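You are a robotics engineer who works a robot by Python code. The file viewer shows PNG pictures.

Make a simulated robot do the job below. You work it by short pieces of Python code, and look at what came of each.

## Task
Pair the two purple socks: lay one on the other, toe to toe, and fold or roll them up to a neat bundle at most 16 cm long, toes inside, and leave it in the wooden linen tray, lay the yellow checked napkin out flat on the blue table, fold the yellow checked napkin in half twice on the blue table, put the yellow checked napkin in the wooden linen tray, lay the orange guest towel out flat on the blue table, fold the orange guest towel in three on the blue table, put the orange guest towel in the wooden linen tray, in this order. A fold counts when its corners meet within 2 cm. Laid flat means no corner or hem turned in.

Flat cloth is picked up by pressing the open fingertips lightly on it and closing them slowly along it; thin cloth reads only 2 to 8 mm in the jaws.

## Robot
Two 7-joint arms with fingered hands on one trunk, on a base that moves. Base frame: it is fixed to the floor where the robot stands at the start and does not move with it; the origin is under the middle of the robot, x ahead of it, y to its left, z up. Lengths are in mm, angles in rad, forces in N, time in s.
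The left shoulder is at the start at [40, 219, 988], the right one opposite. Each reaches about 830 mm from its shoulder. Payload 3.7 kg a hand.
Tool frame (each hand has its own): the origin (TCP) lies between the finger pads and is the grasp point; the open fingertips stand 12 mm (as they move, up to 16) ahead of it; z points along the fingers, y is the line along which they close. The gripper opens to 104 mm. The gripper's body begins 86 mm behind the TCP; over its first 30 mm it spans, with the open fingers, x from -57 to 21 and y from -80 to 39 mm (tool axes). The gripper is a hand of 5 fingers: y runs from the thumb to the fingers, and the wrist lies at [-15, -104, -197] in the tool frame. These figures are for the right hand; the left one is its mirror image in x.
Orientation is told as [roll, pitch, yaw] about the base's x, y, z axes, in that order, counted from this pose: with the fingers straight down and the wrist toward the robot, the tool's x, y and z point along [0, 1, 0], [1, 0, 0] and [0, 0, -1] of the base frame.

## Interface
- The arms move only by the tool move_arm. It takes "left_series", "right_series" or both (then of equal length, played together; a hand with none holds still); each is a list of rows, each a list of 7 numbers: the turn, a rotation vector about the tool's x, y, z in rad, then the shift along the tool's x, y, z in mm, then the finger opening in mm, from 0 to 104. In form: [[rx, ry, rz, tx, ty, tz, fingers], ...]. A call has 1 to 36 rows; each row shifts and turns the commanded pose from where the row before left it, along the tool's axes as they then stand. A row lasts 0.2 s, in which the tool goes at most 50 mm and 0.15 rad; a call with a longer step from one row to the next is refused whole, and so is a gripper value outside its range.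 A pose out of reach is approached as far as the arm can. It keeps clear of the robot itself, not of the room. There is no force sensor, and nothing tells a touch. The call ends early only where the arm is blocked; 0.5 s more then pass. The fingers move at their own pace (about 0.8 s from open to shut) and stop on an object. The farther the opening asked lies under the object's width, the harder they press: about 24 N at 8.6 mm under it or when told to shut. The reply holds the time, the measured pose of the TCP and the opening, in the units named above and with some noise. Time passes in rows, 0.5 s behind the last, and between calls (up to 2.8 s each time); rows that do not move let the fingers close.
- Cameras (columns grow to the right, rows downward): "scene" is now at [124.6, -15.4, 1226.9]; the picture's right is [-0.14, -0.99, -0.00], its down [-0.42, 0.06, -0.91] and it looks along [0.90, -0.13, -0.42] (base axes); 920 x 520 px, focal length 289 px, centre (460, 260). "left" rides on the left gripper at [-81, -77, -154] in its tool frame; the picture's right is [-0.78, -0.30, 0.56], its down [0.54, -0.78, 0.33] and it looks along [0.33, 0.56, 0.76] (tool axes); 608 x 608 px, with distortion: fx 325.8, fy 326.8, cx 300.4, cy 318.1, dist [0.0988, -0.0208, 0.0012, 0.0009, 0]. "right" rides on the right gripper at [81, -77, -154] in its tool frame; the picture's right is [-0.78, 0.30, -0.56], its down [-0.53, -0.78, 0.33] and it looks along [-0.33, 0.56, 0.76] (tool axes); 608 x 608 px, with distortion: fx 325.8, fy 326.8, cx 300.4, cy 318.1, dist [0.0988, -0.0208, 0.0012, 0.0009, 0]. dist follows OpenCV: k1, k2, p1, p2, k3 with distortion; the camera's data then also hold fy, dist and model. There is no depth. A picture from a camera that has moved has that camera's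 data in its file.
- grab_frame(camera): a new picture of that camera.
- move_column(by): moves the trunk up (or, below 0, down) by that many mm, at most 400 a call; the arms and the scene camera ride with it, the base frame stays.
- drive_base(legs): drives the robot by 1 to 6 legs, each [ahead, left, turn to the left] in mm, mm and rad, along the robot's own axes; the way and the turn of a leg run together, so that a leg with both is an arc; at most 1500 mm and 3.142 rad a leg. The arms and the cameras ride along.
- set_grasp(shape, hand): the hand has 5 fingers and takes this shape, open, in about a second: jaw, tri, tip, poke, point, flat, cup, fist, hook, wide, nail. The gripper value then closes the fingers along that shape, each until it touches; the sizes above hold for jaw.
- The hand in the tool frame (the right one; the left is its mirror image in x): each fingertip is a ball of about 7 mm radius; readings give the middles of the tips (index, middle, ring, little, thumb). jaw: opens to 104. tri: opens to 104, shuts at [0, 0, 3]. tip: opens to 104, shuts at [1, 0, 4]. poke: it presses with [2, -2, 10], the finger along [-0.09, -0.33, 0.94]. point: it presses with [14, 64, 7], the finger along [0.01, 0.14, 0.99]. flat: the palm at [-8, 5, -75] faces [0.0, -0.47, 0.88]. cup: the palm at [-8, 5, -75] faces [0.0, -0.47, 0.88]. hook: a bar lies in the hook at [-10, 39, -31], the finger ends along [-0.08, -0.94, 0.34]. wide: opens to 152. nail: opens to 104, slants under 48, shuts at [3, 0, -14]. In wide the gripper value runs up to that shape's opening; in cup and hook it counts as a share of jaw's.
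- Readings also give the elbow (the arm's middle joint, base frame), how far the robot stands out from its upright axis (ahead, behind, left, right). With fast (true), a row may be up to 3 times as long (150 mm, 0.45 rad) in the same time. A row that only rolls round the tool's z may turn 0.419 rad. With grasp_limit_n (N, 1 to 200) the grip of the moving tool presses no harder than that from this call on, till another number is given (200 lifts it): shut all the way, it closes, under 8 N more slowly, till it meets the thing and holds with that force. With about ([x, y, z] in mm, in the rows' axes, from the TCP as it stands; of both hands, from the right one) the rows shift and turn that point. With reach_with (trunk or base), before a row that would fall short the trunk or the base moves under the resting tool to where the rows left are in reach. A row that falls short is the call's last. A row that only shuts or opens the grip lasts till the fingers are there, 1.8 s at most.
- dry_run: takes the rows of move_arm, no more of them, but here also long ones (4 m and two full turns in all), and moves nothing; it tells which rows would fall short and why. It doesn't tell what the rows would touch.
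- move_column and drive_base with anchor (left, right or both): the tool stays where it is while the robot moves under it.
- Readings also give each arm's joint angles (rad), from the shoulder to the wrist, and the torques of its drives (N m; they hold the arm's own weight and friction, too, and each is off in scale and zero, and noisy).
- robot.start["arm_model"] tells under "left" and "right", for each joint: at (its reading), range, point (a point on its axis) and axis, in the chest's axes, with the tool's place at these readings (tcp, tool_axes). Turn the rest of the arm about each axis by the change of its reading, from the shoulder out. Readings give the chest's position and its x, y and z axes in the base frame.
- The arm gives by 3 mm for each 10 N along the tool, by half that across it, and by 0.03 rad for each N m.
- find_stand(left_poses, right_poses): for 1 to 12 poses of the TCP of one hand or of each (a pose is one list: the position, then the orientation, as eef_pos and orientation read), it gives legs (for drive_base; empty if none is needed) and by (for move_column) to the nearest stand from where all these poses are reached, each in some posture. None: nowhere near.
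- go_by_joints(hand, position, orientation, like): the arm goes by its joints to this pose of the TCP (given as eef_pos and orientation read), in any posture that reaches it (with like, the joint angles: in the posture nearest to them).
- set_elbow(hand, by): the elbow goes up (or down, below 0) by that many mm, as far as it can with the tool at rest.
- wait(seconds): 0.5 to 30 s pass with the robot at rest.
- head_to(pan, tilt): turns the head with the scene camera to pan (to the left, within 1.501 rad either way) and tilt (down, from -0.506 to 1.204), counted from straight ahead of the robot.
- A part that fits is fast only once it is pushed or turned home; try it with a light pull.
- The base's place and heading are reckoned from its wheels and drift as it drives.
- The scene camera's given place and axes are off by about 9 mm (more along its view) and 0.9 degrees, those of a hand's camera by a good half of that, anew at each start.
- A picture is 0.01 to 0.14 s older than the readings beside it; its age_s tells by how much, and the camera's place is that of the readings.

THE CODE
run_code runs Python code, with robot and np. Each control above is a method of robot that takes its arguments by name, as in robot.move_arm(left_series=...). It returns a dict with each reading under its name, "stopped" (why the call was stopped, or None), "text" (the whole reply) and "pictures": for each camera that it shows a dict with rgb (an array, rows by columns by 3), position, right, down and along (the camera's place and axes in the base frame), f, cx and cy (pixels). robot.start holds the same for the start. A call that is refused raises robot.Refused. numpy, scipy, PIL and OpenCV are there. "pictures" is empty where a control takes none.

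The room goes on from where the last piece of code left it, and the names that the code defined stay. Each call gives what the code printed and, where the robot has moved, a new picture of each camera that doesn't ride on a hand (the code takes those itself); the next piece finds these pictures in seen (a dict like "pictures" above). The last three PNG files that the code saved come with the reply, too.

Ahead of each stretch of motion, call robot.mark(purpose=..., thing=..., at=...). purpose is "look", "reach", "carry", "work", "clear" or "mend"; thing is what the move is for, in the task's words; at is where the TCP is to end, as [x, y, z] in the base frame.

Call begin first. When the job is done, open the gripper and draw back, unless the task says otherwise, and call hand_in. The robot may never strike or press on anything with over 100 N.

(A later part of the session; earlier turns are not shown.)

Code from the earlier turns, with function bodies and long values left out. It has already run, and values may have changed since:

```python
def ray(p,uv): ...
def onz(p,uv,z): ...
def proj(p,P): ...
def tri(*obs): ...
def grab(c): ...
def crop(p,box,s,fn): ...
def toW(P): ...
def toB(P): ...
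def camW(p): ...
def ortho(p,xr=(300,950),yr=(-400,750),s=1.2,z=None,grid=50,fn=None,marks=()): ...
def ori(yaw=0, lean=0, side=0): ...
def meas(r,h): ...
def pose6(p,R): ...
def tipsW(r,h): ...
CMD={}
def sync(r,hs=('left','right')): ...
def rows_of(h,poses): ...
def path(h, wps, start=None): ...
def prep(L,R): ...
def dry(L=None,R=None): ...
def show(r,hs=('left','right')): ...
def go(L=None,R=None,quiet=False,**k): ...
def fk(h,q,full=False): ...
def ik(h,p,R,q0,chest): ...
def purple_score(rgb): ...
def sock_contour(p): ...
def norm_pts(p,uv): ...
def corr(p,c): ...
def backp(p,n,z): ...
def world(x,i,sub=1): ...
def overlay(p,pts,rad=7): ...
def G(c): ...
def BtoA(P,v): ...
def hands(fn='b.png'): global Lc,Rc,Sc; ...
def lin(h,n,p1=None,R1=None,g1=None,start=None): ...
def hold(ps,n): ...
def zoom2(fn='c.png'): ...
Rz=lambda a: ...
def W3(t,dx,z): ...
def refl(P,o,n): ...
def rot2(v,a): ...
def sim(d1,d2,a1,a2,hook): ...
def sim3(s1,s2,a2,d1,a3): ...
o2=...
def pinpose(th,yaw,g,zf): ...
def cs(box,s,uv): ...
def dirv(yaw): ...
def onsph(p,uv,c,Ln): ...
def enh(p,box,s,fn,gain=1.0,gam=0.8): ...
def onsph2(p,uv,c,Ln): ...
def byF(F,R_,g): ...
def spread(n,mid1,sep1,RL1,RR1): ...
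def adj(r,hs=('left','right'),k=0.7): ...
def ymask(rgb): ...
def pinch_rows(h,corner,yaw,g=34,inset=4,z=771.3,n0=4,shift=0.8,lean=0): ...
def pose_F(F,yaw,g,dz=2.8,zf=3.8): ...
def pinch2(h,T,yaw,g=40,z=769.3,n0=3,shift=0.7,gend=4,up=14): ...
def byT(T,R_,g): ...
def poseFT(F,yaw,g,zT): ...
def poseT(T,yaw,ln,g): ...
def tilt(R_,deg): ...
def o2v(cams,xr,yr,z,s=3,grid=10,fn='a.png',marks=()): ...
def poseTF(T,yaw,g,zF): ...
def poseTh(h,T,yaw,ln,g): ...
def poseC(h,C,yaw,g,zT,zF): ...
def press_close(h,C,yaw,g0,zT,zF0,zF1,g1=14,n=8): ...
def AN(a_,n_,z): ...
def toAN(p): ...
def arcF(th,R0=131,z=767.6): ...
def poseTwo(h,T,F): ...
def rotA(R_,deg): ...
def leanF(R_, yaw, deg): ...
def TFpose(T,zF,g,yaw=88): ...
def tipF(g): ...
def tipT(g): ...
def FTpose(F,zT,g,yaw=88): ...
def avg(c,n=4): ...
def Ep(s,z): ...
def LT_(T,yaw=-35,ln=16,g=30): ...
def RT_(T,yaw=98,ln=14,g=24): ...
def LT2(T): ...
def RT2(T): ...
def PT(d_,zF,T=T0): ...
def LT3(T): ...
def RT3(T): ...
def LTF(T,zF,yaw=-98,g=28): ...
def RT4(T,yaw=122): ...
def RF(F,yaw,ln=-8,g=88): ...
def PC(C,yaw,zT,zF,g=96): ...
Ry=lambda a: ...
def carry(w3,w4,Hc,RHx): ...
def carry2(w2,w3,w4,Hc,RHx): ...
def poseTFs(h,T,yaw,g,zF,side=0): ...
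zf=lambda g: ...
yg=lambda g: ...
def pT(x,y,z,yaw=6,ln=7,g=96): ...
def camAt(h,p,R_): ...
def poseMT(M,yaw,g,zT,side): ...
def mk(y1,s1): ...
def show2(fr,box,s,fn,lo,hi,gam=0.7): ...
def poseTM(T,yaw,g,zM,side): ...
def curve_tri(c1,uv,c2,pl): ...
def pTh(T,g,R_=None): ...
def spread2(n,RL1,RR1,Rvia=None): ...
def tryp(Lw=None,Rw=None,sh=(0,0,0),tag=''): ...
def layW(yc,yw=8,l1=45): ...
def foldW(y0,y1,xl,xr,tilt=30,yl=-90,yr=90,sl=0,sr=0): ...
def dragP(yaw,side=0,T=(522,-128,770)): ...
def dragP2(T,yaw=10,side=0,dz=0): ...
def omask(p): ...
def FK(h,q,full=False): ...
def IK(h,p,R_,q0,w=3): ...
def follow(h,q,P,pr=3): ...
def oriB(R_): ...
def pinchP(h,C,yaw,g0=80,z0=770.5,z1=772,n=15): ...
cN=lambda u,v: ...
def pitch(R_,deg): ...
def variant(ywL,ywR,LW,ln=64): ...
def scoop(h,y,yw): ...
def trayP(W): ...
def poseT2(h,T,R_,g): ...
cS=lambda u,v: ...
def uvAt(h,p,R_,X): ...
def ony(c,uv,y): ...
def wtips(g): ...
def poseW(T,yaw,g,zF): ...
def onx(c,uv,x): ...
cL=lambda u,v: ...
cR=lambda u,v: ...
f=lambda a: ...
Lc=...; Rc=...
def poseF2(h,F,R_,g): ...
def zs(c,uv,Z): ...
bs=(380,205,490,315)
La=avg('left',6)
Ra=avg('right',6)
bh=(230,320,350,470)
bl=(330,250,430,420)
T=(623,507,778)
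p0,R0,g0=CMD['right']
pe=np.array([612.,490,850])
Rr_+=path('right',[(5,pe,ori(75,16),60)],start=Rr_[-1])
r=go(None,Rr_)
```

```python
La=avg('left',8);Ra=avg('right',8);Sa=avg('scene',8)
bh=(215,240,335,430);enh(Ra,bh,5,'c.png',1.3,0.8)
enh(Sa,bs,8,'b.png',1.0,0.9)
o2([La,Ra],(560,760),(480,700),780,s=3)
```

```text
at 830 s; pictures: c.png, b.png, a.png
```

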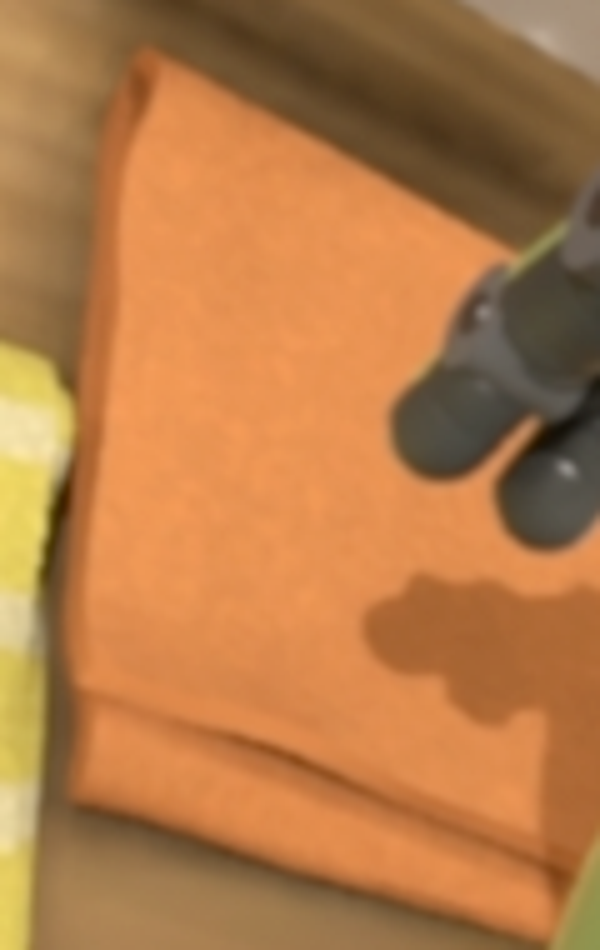

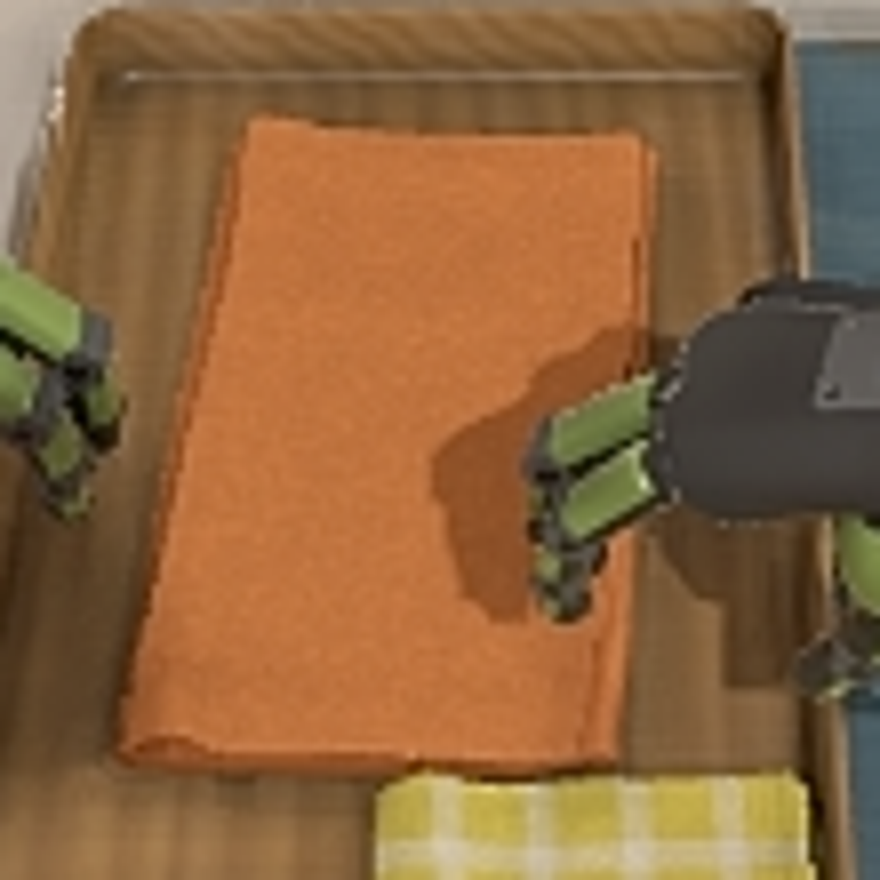

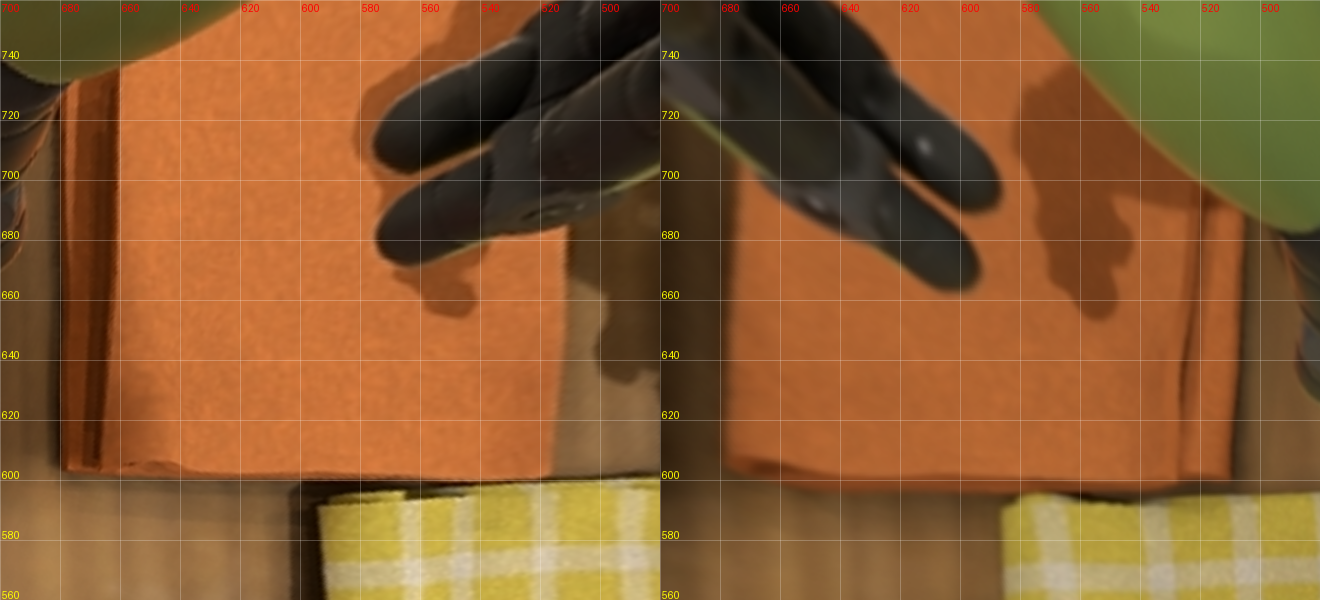

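```python
print('top NR',tri((La,cs(bl,6,(143,82))),(Ra,cs(bh,5,(80,680)))),zs(Ra,cs(bh,5,(80,680)),(782,785)),'S',zs(Sa,cs(bs,8,(580,760)),(785,)))
print('fold NR',zs(Ra,cs(bh,5,(72,802)),(770,773,776)),'S',zs(Sa,cs(bs,8,(618,762)),(773,)))
print('bottom NL',zs(La,cs(bl,6,(452,850)),(769,771)))
print('ridge NL',tri((La,cs(bl,6,(412,762))),(Ra,cs(bh,5,(142,52)))),zs(La,cs(bl,6,(424,774)),(778,781,784)),'S',zs(Sa,cs(bs,8,(120,750)),(781,)))
enh(Ra,(215,355,285,420),12,'c.png',1.3,0.8)
enh(La,(370,340,420,410),14,'a.png',1.5,0.8)
```

```text
top NR (array([598.8, 525.3, 785.1]), [1.0, 1.0]) [(599.2, 527.1, 782.0), (597.7, 525.2, 785.0)] S [(599.8, 526.0, 785.0)]
fold NR [(605.5, 514.6, 770.0), (604.0, 513.0, 773.0), (602.5, 511.4, 776.0)] S [(606.3, 514.4, 773.0)]
bottom NL [(606.1, 672.1, 769.0), (605.6, 673.2, 771.0)]
ridge NL (array([602.1, 668.1, 785.4]), [0.4, 0.4]) [(603.4, 665.9, 778.0), (602.7, 667.6, 781.0), (602.0, 669.4, 784.0)] S [(603.8, 669.3, 781.0)]
at 830 s; pictures: c.png, a.png
```

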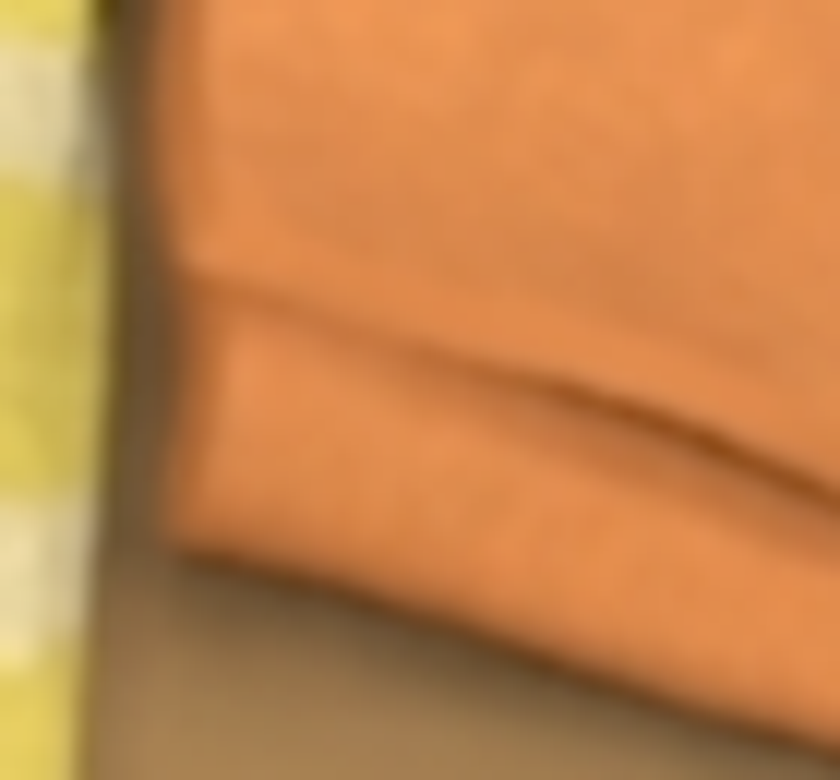

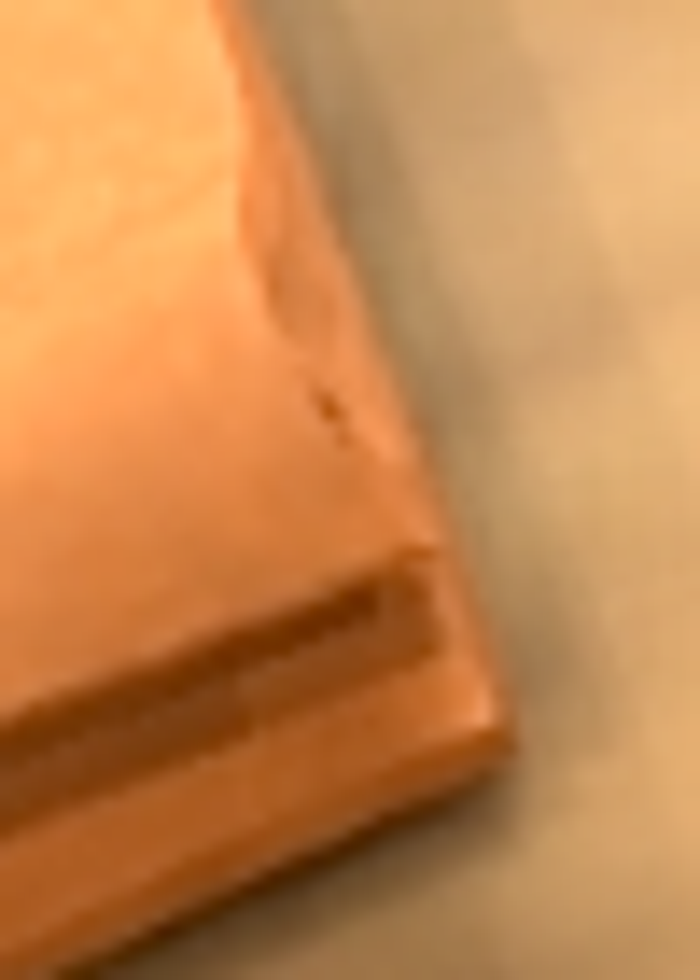

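```python
print({k:r[k] for k in r if 'chest' in k or 'stands' in k or 'column' in k})
print([k for k in r.keys()])
def wristW(p,R_,h='left'): return p+R_@np.array([15 if h=='left' else -15,-104,-197.])
for x in (800,820,840):
  for yaw,side in [(-88,25),(-80,20),(-80,28),(-72,15),(-72,25),(-62,10),(-62,20)]:
    R_=ori(yaw,12,side);p,_,_=poseT2('left',(x,670,780),R_,30);w=wristW(p,R_)
    print(x,yaw,side,w.round(),[round(np.linalg.norm(w-[172,719,1203-dz])) for dz in (0,100,160,220)],'cam',(p+R_@[-81,-77,-154]).round())
```

```text
{'stands out': [564.0, 311.0, 517.0, 439.0], 'chest position': [491.8, -67.0, 1206.6], 'chest axes': [[0.9464, -0.323, -0.0028], [0.323, 0.9464, -0.0007], [0.0029, -0.0003, 1.0]]}
['stopped', 'text', 't', 'left_eef_pos', 'left_orientation', 'left_width', 'left_shape', 'left_fingertips', 'left_joint angles', 'left_joint torques', 'left_elbow', 'right_eef_pos', 'right_orientation', 'right_width', 'right_shape', 'right_fingertips', 'right_joint angles', 'right_joint torques', 'right_elbow', "right joints allow a turn about the tool's z of", 'trunk travel left (down, up)', 'robot x, y, heading', 'stands out', 'chest position', 'chest axes', 'head pan, tilt', 'pictures']
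800 -88 25 [725. 787. 947.] [613, 579, 566, 559] cam [658. 741. 875.]
800 -80 20 [726. 779. 952.] [611, 577, 565, 558] cam [659. 725. 886.]
800 -80 28 [700. 773. 943.] [591, 555, 540, 533] cam [644. 719. 867.]
800 -72 15 [727. 774. 956.] [610, 577, 565, 559] cam [662. 710. 897.]
800 -72 25 [696. 762. 947.] [585, 548, 534, 527] cam [644. 700. 875.]
800 -62 10 [726. 768. 958.] [607, 574, 562, 556] cam [667. 693. 906.]
800 -62 20 [696. 751. 952.] [582, 546, 533, 526] cam [649. 679. 886.]
820 -88 25 [745. 787. 947.] [632, 598, 585, 578] cam [678. 741. 875.]
820 -80 20 [746. 779. 952.] [629, 597, 584, 578] cam [679. 725. 886.]
820 -80 28 [720. 773. 943.] [609, 574, 560, 552] cam [664. 719. 867.]
820 -72 15 [747. 774. 956.] [629, 596, 585, 579] cam [682. 710. 897.]
820 -72 25 [716. 762. 947.] [603, 568, 554, 547] cam [664. 700. 875.]
820 -62 10 [746. 768. 958.] [626, 594, 582, 576] cam [687. 693. 906.]
820 -62 20 [716. 751. 952.] [600, 565, 552, 546] cam [669. 679. 886.]
840 -88 25 [765. 787. 947.] [650, 617, 605, 598] cam [698. 741. 875.]
840 -80 20 [766. 779. 952.] [648, 616, 604, 598] cam [699. 725. 886.]
840 -80 28 [740. 773. 943.] [627, 593, 580, 572] cam [684. 719. 867.]
840 -72 15 [767. 774. 956.] [647, 616, 604, 599] cam [702. 710. 897.]
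840 -72 25 [736. 762. 947.] [621, 587, 574, 567] cam [684. 700. 875.]
840 -62 10 [766. 768. 958.] [644, 613, 602, 596] cam [707. 693. 906.]
840 -62 20 [736. 751. 952.] [618, 585, 572, 566] cam [689. 679. 886.]
at 830 s; pictures: none, as the robot has not moved
```

```python
for p,yaw,ln in [((690,430,890),20,20),((700,420,880),10,20),((720,400,870),15,25),((700,440,900),5,15),((730,400,860),25,20)]:
    R_=ori(yaw,ln);print(p,yaw,ln,[uvAt('right',p,R_,X) for X in [(879,507,780),(879,660,785),(600,513,778)]],np.linalg.norm(wristW(np.array(p),R_,'right')-[172,281,1023]).round())
print(r['left_elbow'],r['right_elbow'],r['trunk travel left (down, up)'])
```

```text
(690, 430, 890) 20 20 [(array([254., 291.]), 407), (array([167., 198.]), 447), (array([-16., 467.]), 242)] 377.0
(700, 420, 880) 10 20 [(array([223., 269.]), 385), (array([108., 168.]), 423), (array([-66., 518.]), 226)] 380.0
(720, 400, 870) 15 25 [(array([210., 277.]), 373), (array([ 98., 174.]), 424), (array([-204.,  513.]), 213)] 385.0
(700, 440, 900) 5 15 [(array([224., 271.]), 390), (array([103., 174.]), 414), (array([ -5., 551.]), 252)] 402.0
(730, 400, 860) 25 20 [(array([245., 273.]), 367), (array([156., 168.]), 427), (array([-180.,  426.]), 221)] 416.0
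[860.4, 282.9, 1109.3] [676.3, -513.4, 1187.4] [-444.0, 28.0]
at 830 s; pictures: none, as the robot has not moved
```

```python
Rg=ori(-73,13,19)
pL=poseT2('left',(838,671,795),Rg,32)
robot.mark(purpose='mend',thing='orange guest towel',at=list(toB(pL[0])))
r=robot.move_column(by=-180,anchor='both');print(r['stopped'],r['chest position'])
for h in ('left','right'): print(h,meas(r,h)[0].round(1),CMD[h][0])
sync(r)
Ll_=path('left',[(8,pL[0]+[-25,4,35],Rg,36),(4,*pL)])
Rr_=path('right',[(12,[700,410,885],ori(14,20),104)])
d=dry(Ll_,Rr_)
assert 'short' not in d['text']
r=go(Ll_,Rr_);print(tipsW(r,'left').round(1))
hands()
```

```text
None [491.9, -65.4, 1028.6]
left [629.8 705.7 882. ] [634. 705. 880.]
right [608.7 491.2 849.1] [612. 490. 850.]
left_series 12 max step 31.6 max turn 0.059
right_series 12 max step 13.5 max turn 0.089
every row is in reach
left fingertips at the last pose, as now bent (base frame): [[1205.0, -193.0, 804.0], [1222.0, -193.0, 810.0], [1220.0, -136.0, 859.0], [1228.0, -132.0, 869.0], [1216.0, -120.0, 791.0]]
right fingertips at the last pose, as now bent (base frame): [[1035.0, -331.0, 894.0], [1034.0, -349.0, 894.0], [970.0, -360.0, 935.0], [966.0, -370.0, 941.0], [964.0, -335.0, 869.0]]
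t 836.3
left at [845.1 650.9 802.3] err [ 1.3  0.8 -0.9] rot err(mrad) [-3.  -4.4  2.9] w 32.3 cmd 32.0 tipz [800.6 807.1 859.  869.7 794.3]
    q [1.361, 0.408, -1.241, 0.695, 1.965, -0.908, -1.353] tau [18.16, 1.79, 4.96, 2.78, 0.47, 0.51, 0.17]
right at [698.7 409.2 885.1] err [-1.3 -0.8  0.1] rot err(mrad) [ 1.6 -2.6 -4. ] w 95.6 cmd 104.0 tipz [902.6 901.2 935.2 940.9 863.2]
    q [2.272, 0.445, -2.456, 1.95, 0.641, -0.66, 1.916] tau [11.82, -0.47, 5.84, -3.62, -0.56, -0.25, 0.0]
[[845.2 625.7 800.6]
 [860.3 632.4 807.1]
 [843.9 672.5 859. ]
 [851.1 678.  869.7]
 [838.8 673.1 794.3]]
at 837 s; pictures: scene, b.png
```

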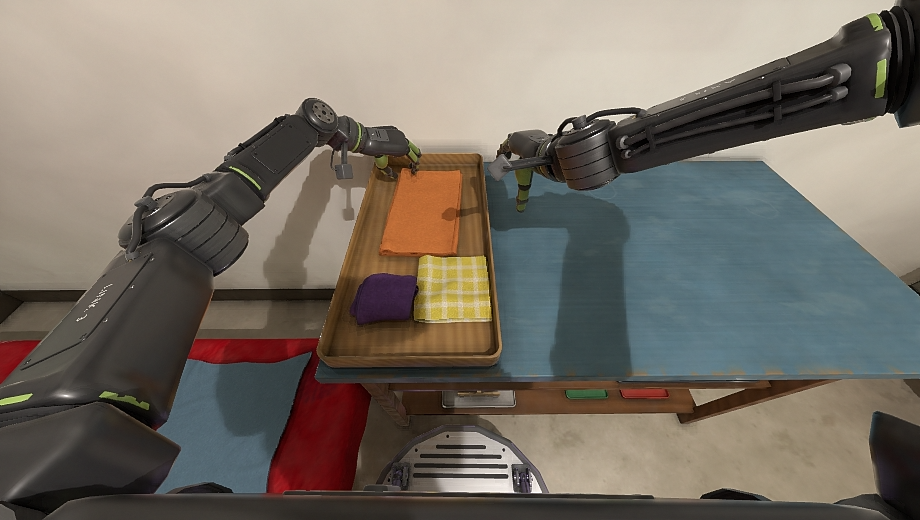

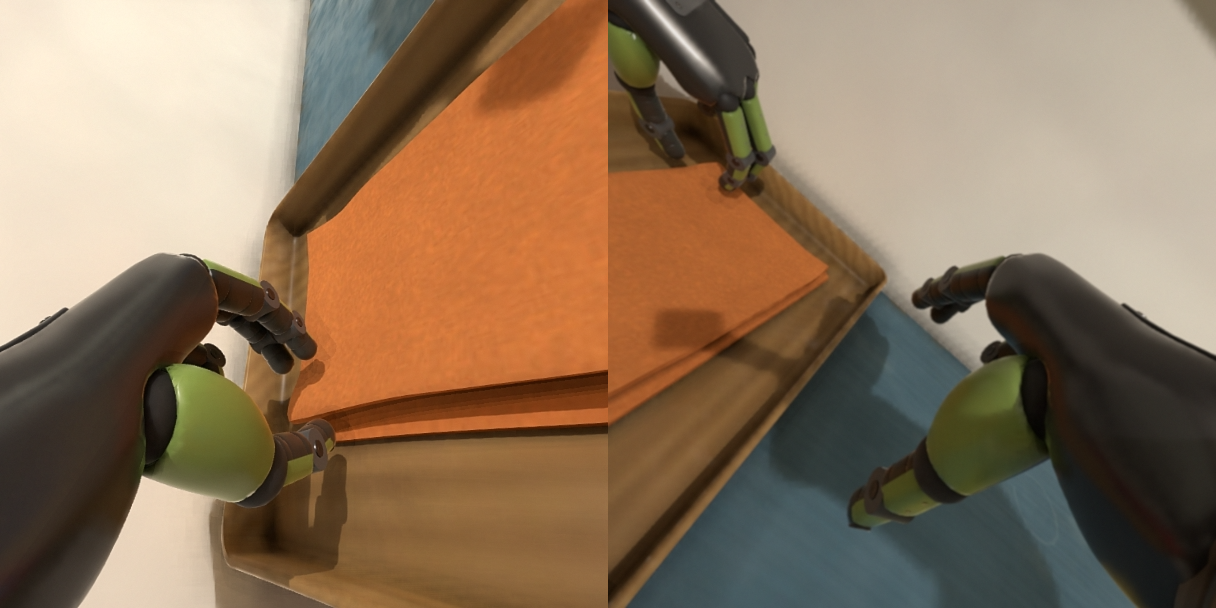

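```python
La=avg('left',8);Ra=avg('right',8)
bl=(270,320,470,470);enh(La,bl,6,'c.png',1.3,0.8)
br=(80,140,240,310);enh(Ra,br,6,'b.png',1.3,0.8)
o2([La,Ra],(700,920),(480,700),780,s=3)
La1,Ra1=La,Ra
```

```text
at 841 s; pictures: c.png, b.png, a.png
```

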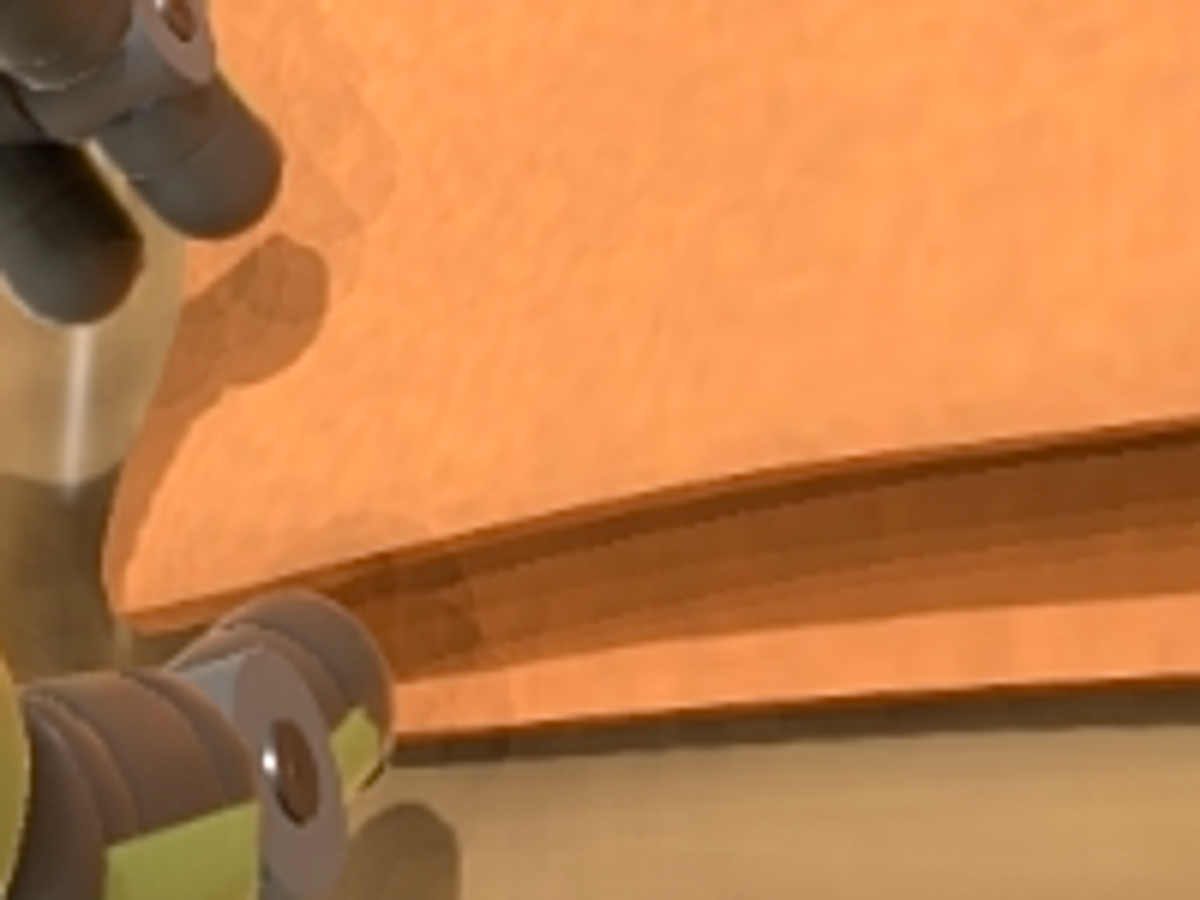

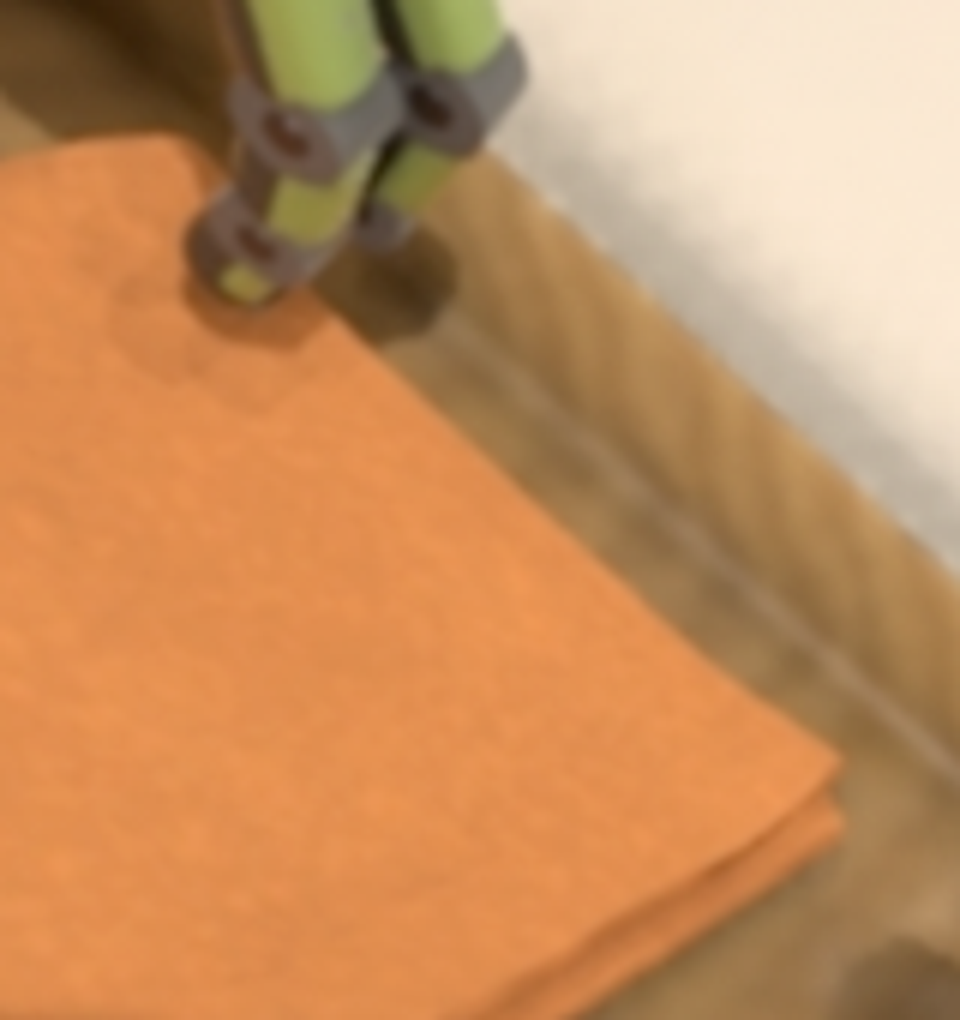

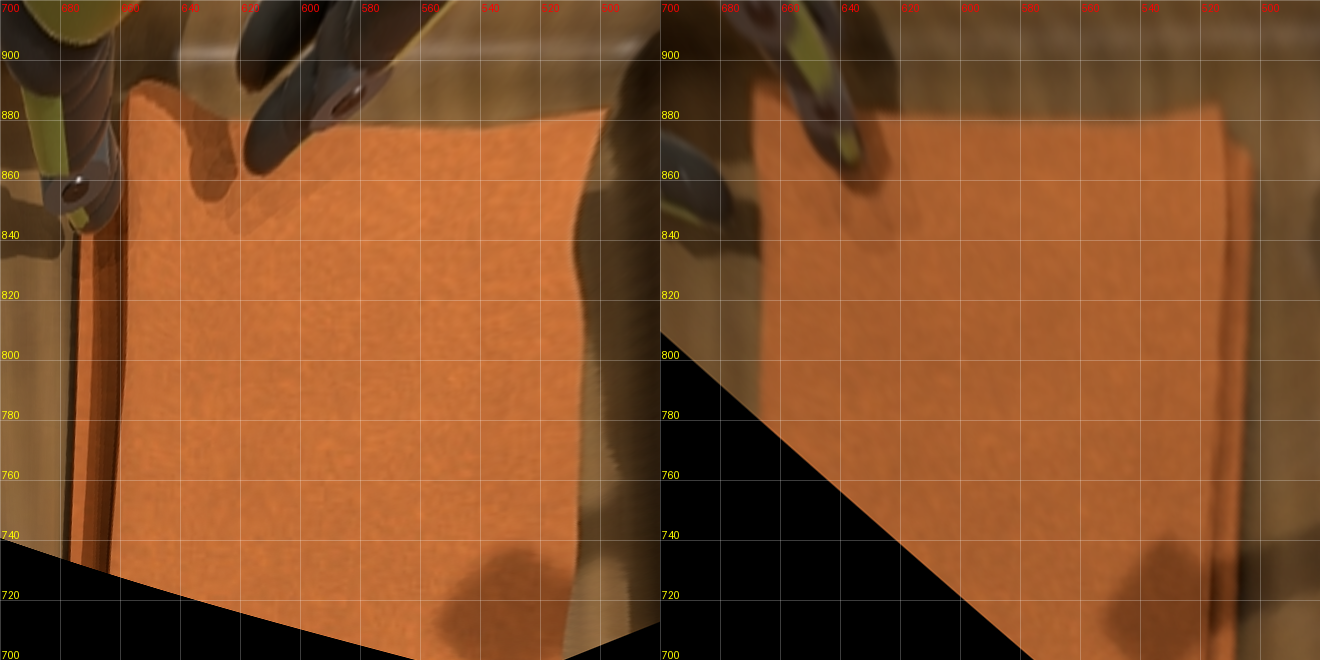

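```python
print('ridge FL',tri((La,cs(bl,6,(120,610))),(Ra,cs(br,6,(175,137)))))
print('top FR',tri((La,(307,233)),(Ra,cs(br,6,(840,762)))))
print('fold FR',zs(Ra,cs(br,6,(843,830)),(770,773,776)))
for u in [(400,735),(800,700),(1190,675)]: print('hem',zs(La,cs(bl,6,u),(770,773,776)))
for u in [(400,552),(800,465),(1190,420)]: print('ridge',zs(La,cs(bl,6,u),(778,781,784)))
Sa=avg('scene',8);enh(Sa,(370,145,480,265),8,'a.png',1.0,0.9)
```

```text
ridge FL (array([877.3, 659.5, 787.7]), [0.9, 0.9])
top FR (array([871. , 510.7, 788. ]), [0.5, 0.5])
fold FR [(881.2, 504.2, 770.0), (877.1, 503.6, 773.0), (873.0, 503.1, 776.0)]
hem [(852.7, 670.9, 770.0), (849.1, 671.7, 773.0), (845.5, 672.4, 776.0)]
hem [(805.8, 672.1, 770.0), (803.3, 672.8, 773.0), (800.8, 673.5, 776.0)]
hem [(775.4, 673.2, 770.0), (773.6, 673.8, 773.0), (771.8, 674.5, 776.0)]
ridge [(843.0, 657.3, 778.0), (839.4, 658.4, 781.0), (835.7, 659.5, 784.0)]
ridge [(796.9, 657.9, 778.0), (794.5, 659.0, 781.0), (792.0, 660.1, 784.0)]
ridge [(767.4, 660.4, 778.0), (765.7, 661.4, 781.0), (764.0, 662.4, 784.0)]
at 844 s; pictures: a.png
```

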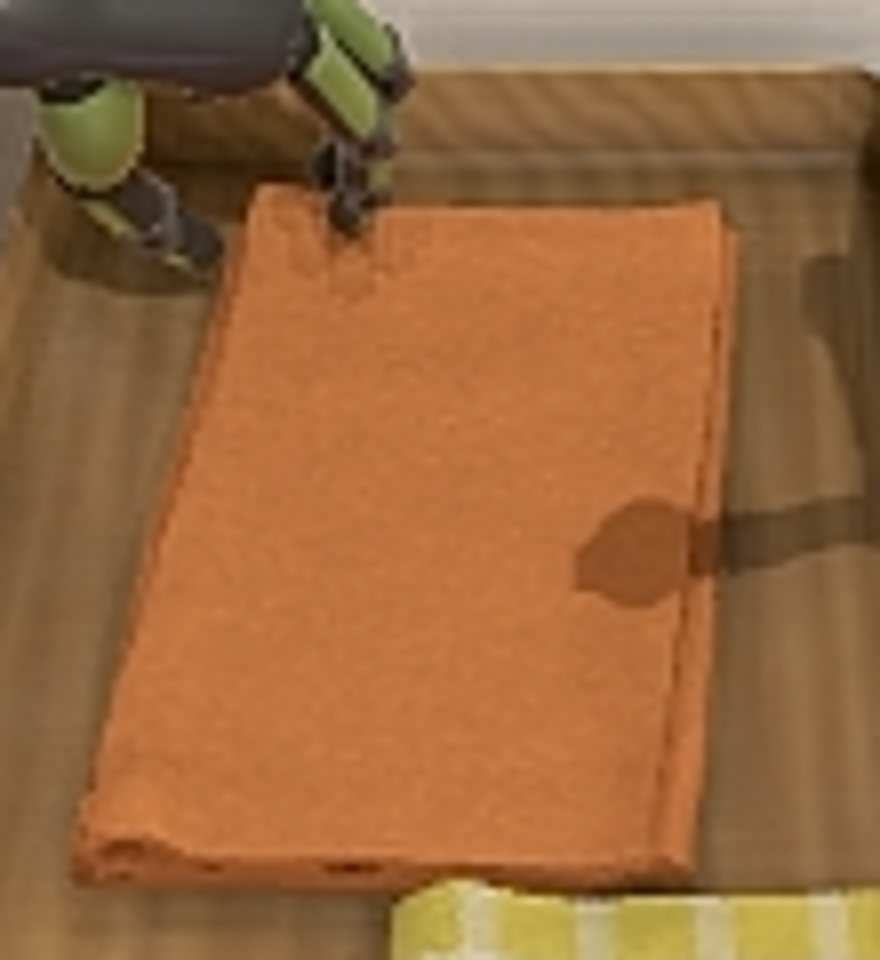

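```python
def poseI(I,R_,g): return np.array(I,float)-R_@np.array([-7,7+g/2,3.8]),R_,g
p,R_,g=CMD['left'];I0=p+R_@np.array([-7,7+g/2,3.8]);print(I0)
I1=I0+[0,0,-12.7]
L=path('left',[(3,*poseI(I1,Rg,32))])
for g,dy in [(27,0.3),(22,0.8),(17,1.5),(12,2.2),(8,3),(4,4),(0,5)]:
    L.append(poseI(I1+[-0.3*dy,dy,0],Rg,g))
L=hold(L,1)
robot.mark(purpose='mend',thing='orange guest towel',at=list(toB(L[-1][0])))
r=go(L,grasp_limit_n=14);print(tipsW(r,'left').round(1))
hands();enh(Lc,bl,6,'c.png',1.3,0.8);enh(Rc,br,6,'a.png',1.3,0.8)
```

```text
[845.6 625.8 802.7]
t 847.6
left at [847.7 640.8 793. ] err [ 0.8  0.6 -1.1] rot err(mrad) [-3.  -4.4  2.9] w 6.7 cmd 0 tipz [788.4 795.  859.4 867.9 790.3]
    q [1.351, 0.368, -1.229, 0.646, 1.958, -0.899, -1.375] tau [17.96, 1.03, 4.19, 2.17, 0.5, 0.41, 0.11]
[[844.9 628.1 788.4]
 [859.5 634.8 795. ]
 [843.7 660.6 859.4]
 [852.1 667.3 867.9]
 [845.  646.6 790.3]]
at 848 s; pictures: scene, b.png, c.png, a.png
```

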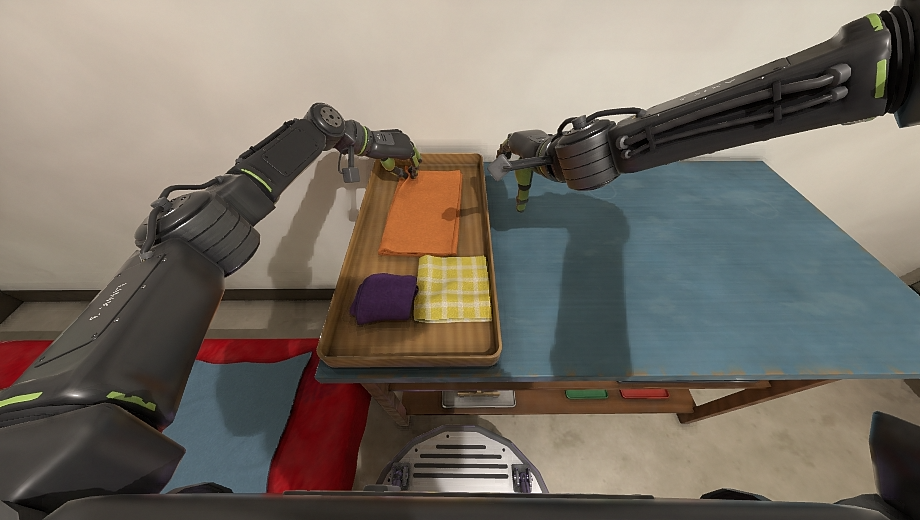

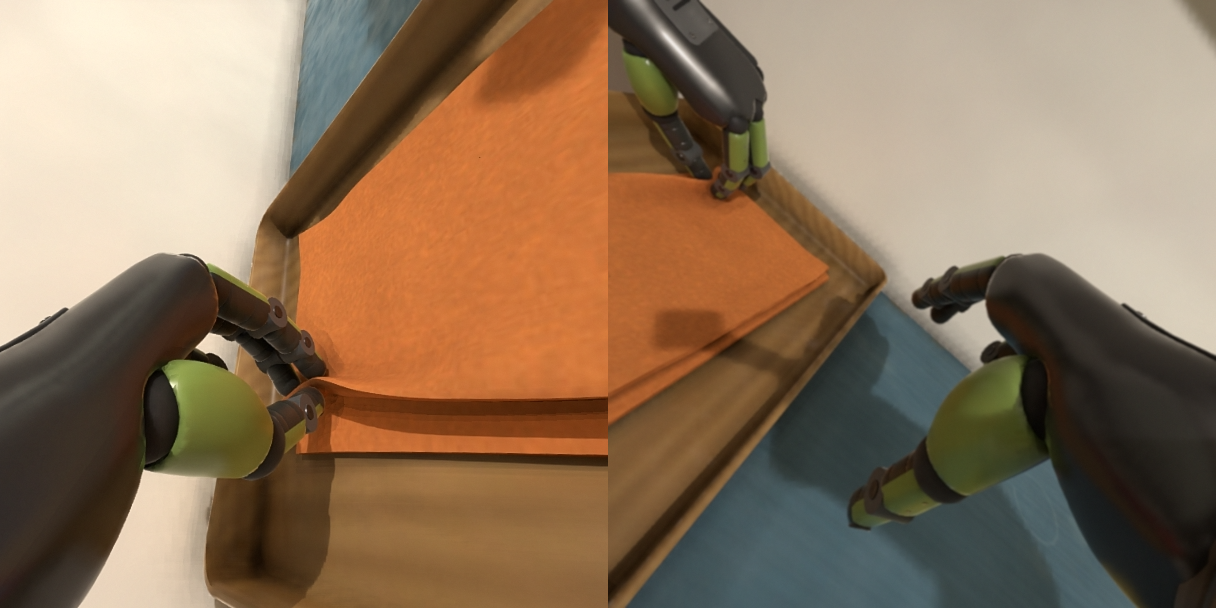

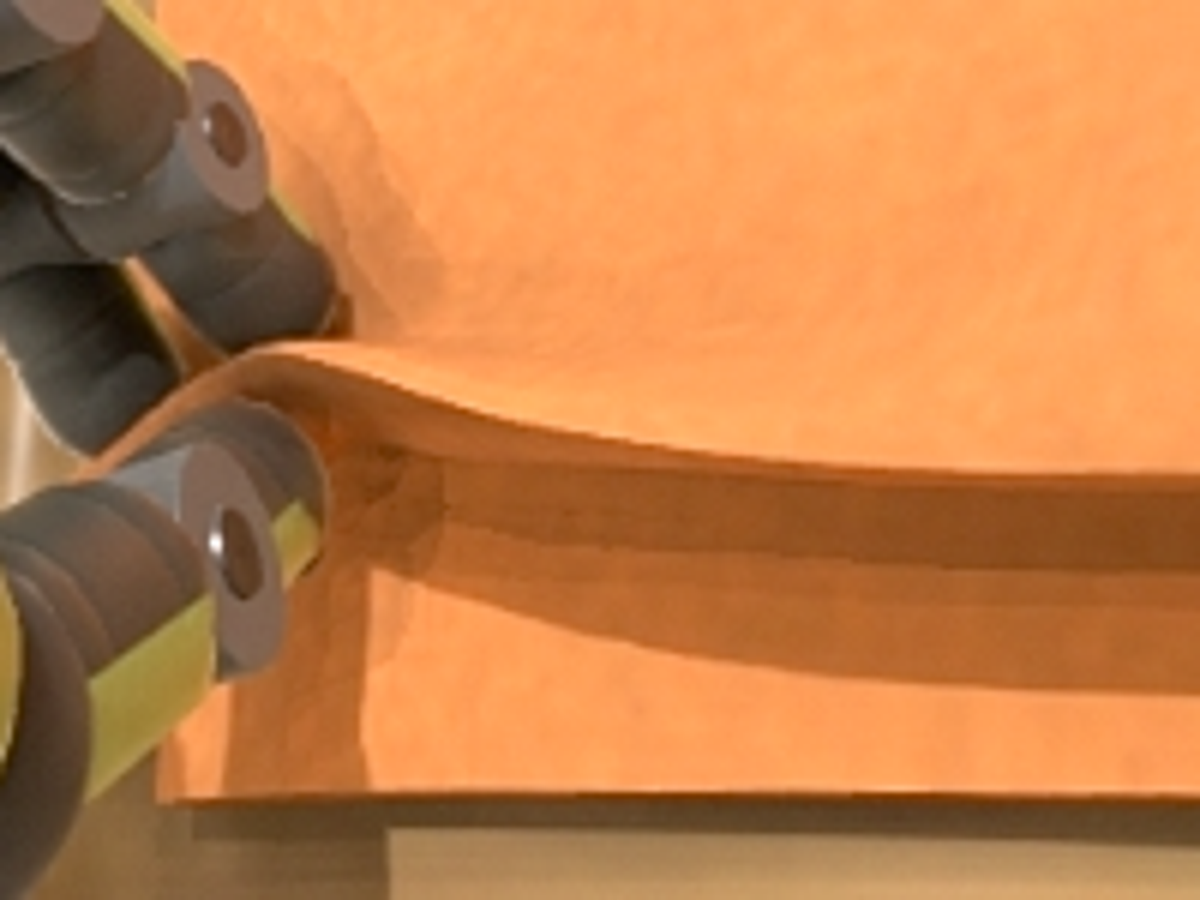

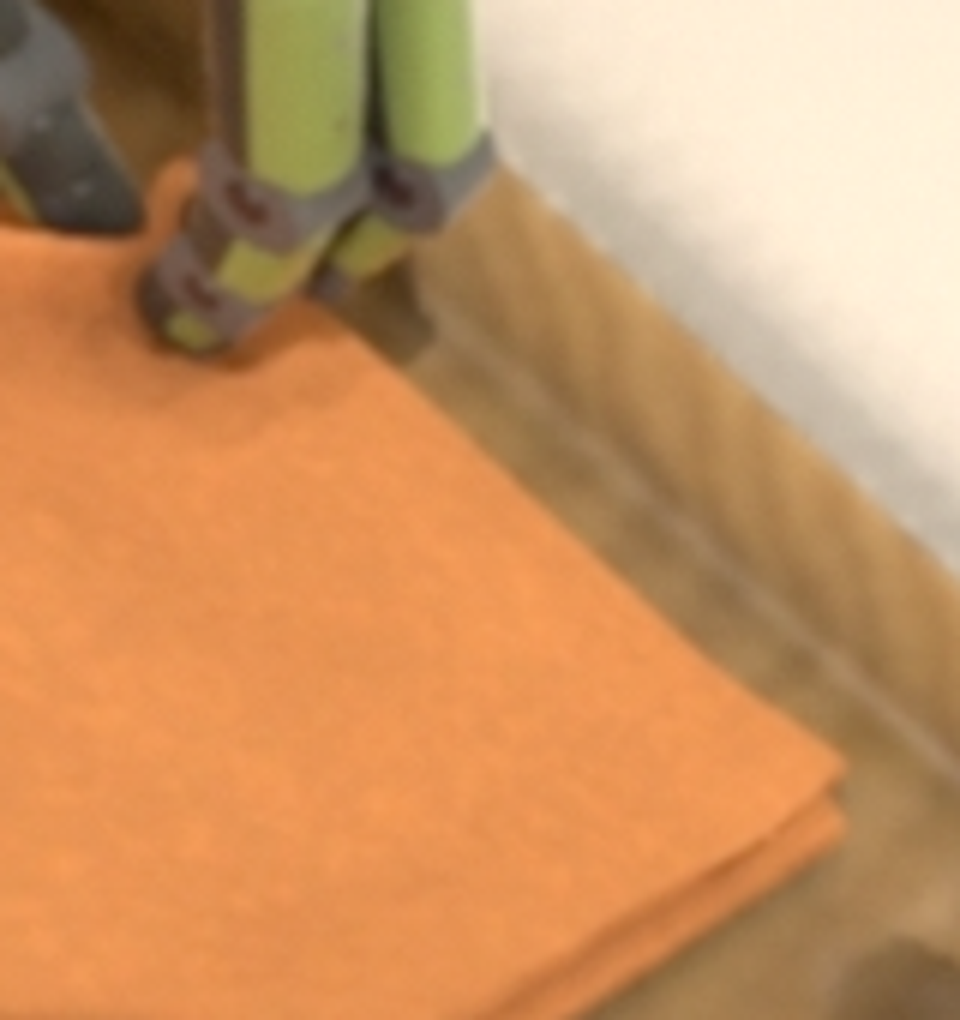

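```python
print('bottom FL',zs(Lc,cs(bl,6,(160,800)),(769,772,775)))
p0=CMD['left'][0].copy();pF0=p0.copy()
L=path('left',[(2,p0+[0,2,12],None,None),(3,p0+[0,9,14],None,None)])
robot.mark(purpose='mend',thing='orange guest towel',at=list(toB(L[-1][0])))
r=go(L);print(tipsW(r,'left').round(1))
hands();enh(Lc,(270,340,470,490),6,'c.png',1.3,0.8);enh(Rc,br,6,'a.png',1.3,0.8)
```

```text
bottom FL [(885.1, 665.1, 769.0), (880.5, 665.7, 772.0), (875.8, 666.3, 775.0)]
t 849.6
left at [846.9 650.3 806.8] err [ 0.1  1.1 -1.3] rot err(mrad) [-3.  -4.4  2.9] w 6.1 cmd 0.0 tipz [802.6 808.3 873.2 881.7 802.3]
    q [1.37, 0.389, -1.22, 0.661, 1.951, -0.925, -1.36] tau [18.68, 1.05, 5.03, 1.86, 0.59, 0.41, 0.07]
[[842.9 638.5 802.6]
 [858.9 644.  808.3]
 [843.  670.  873.2]
 [851.3 676.7 881.7]
 [844.2 656.5 802.3]]
at 850 s; pictures: scene, b.png, c.png, a.png
```

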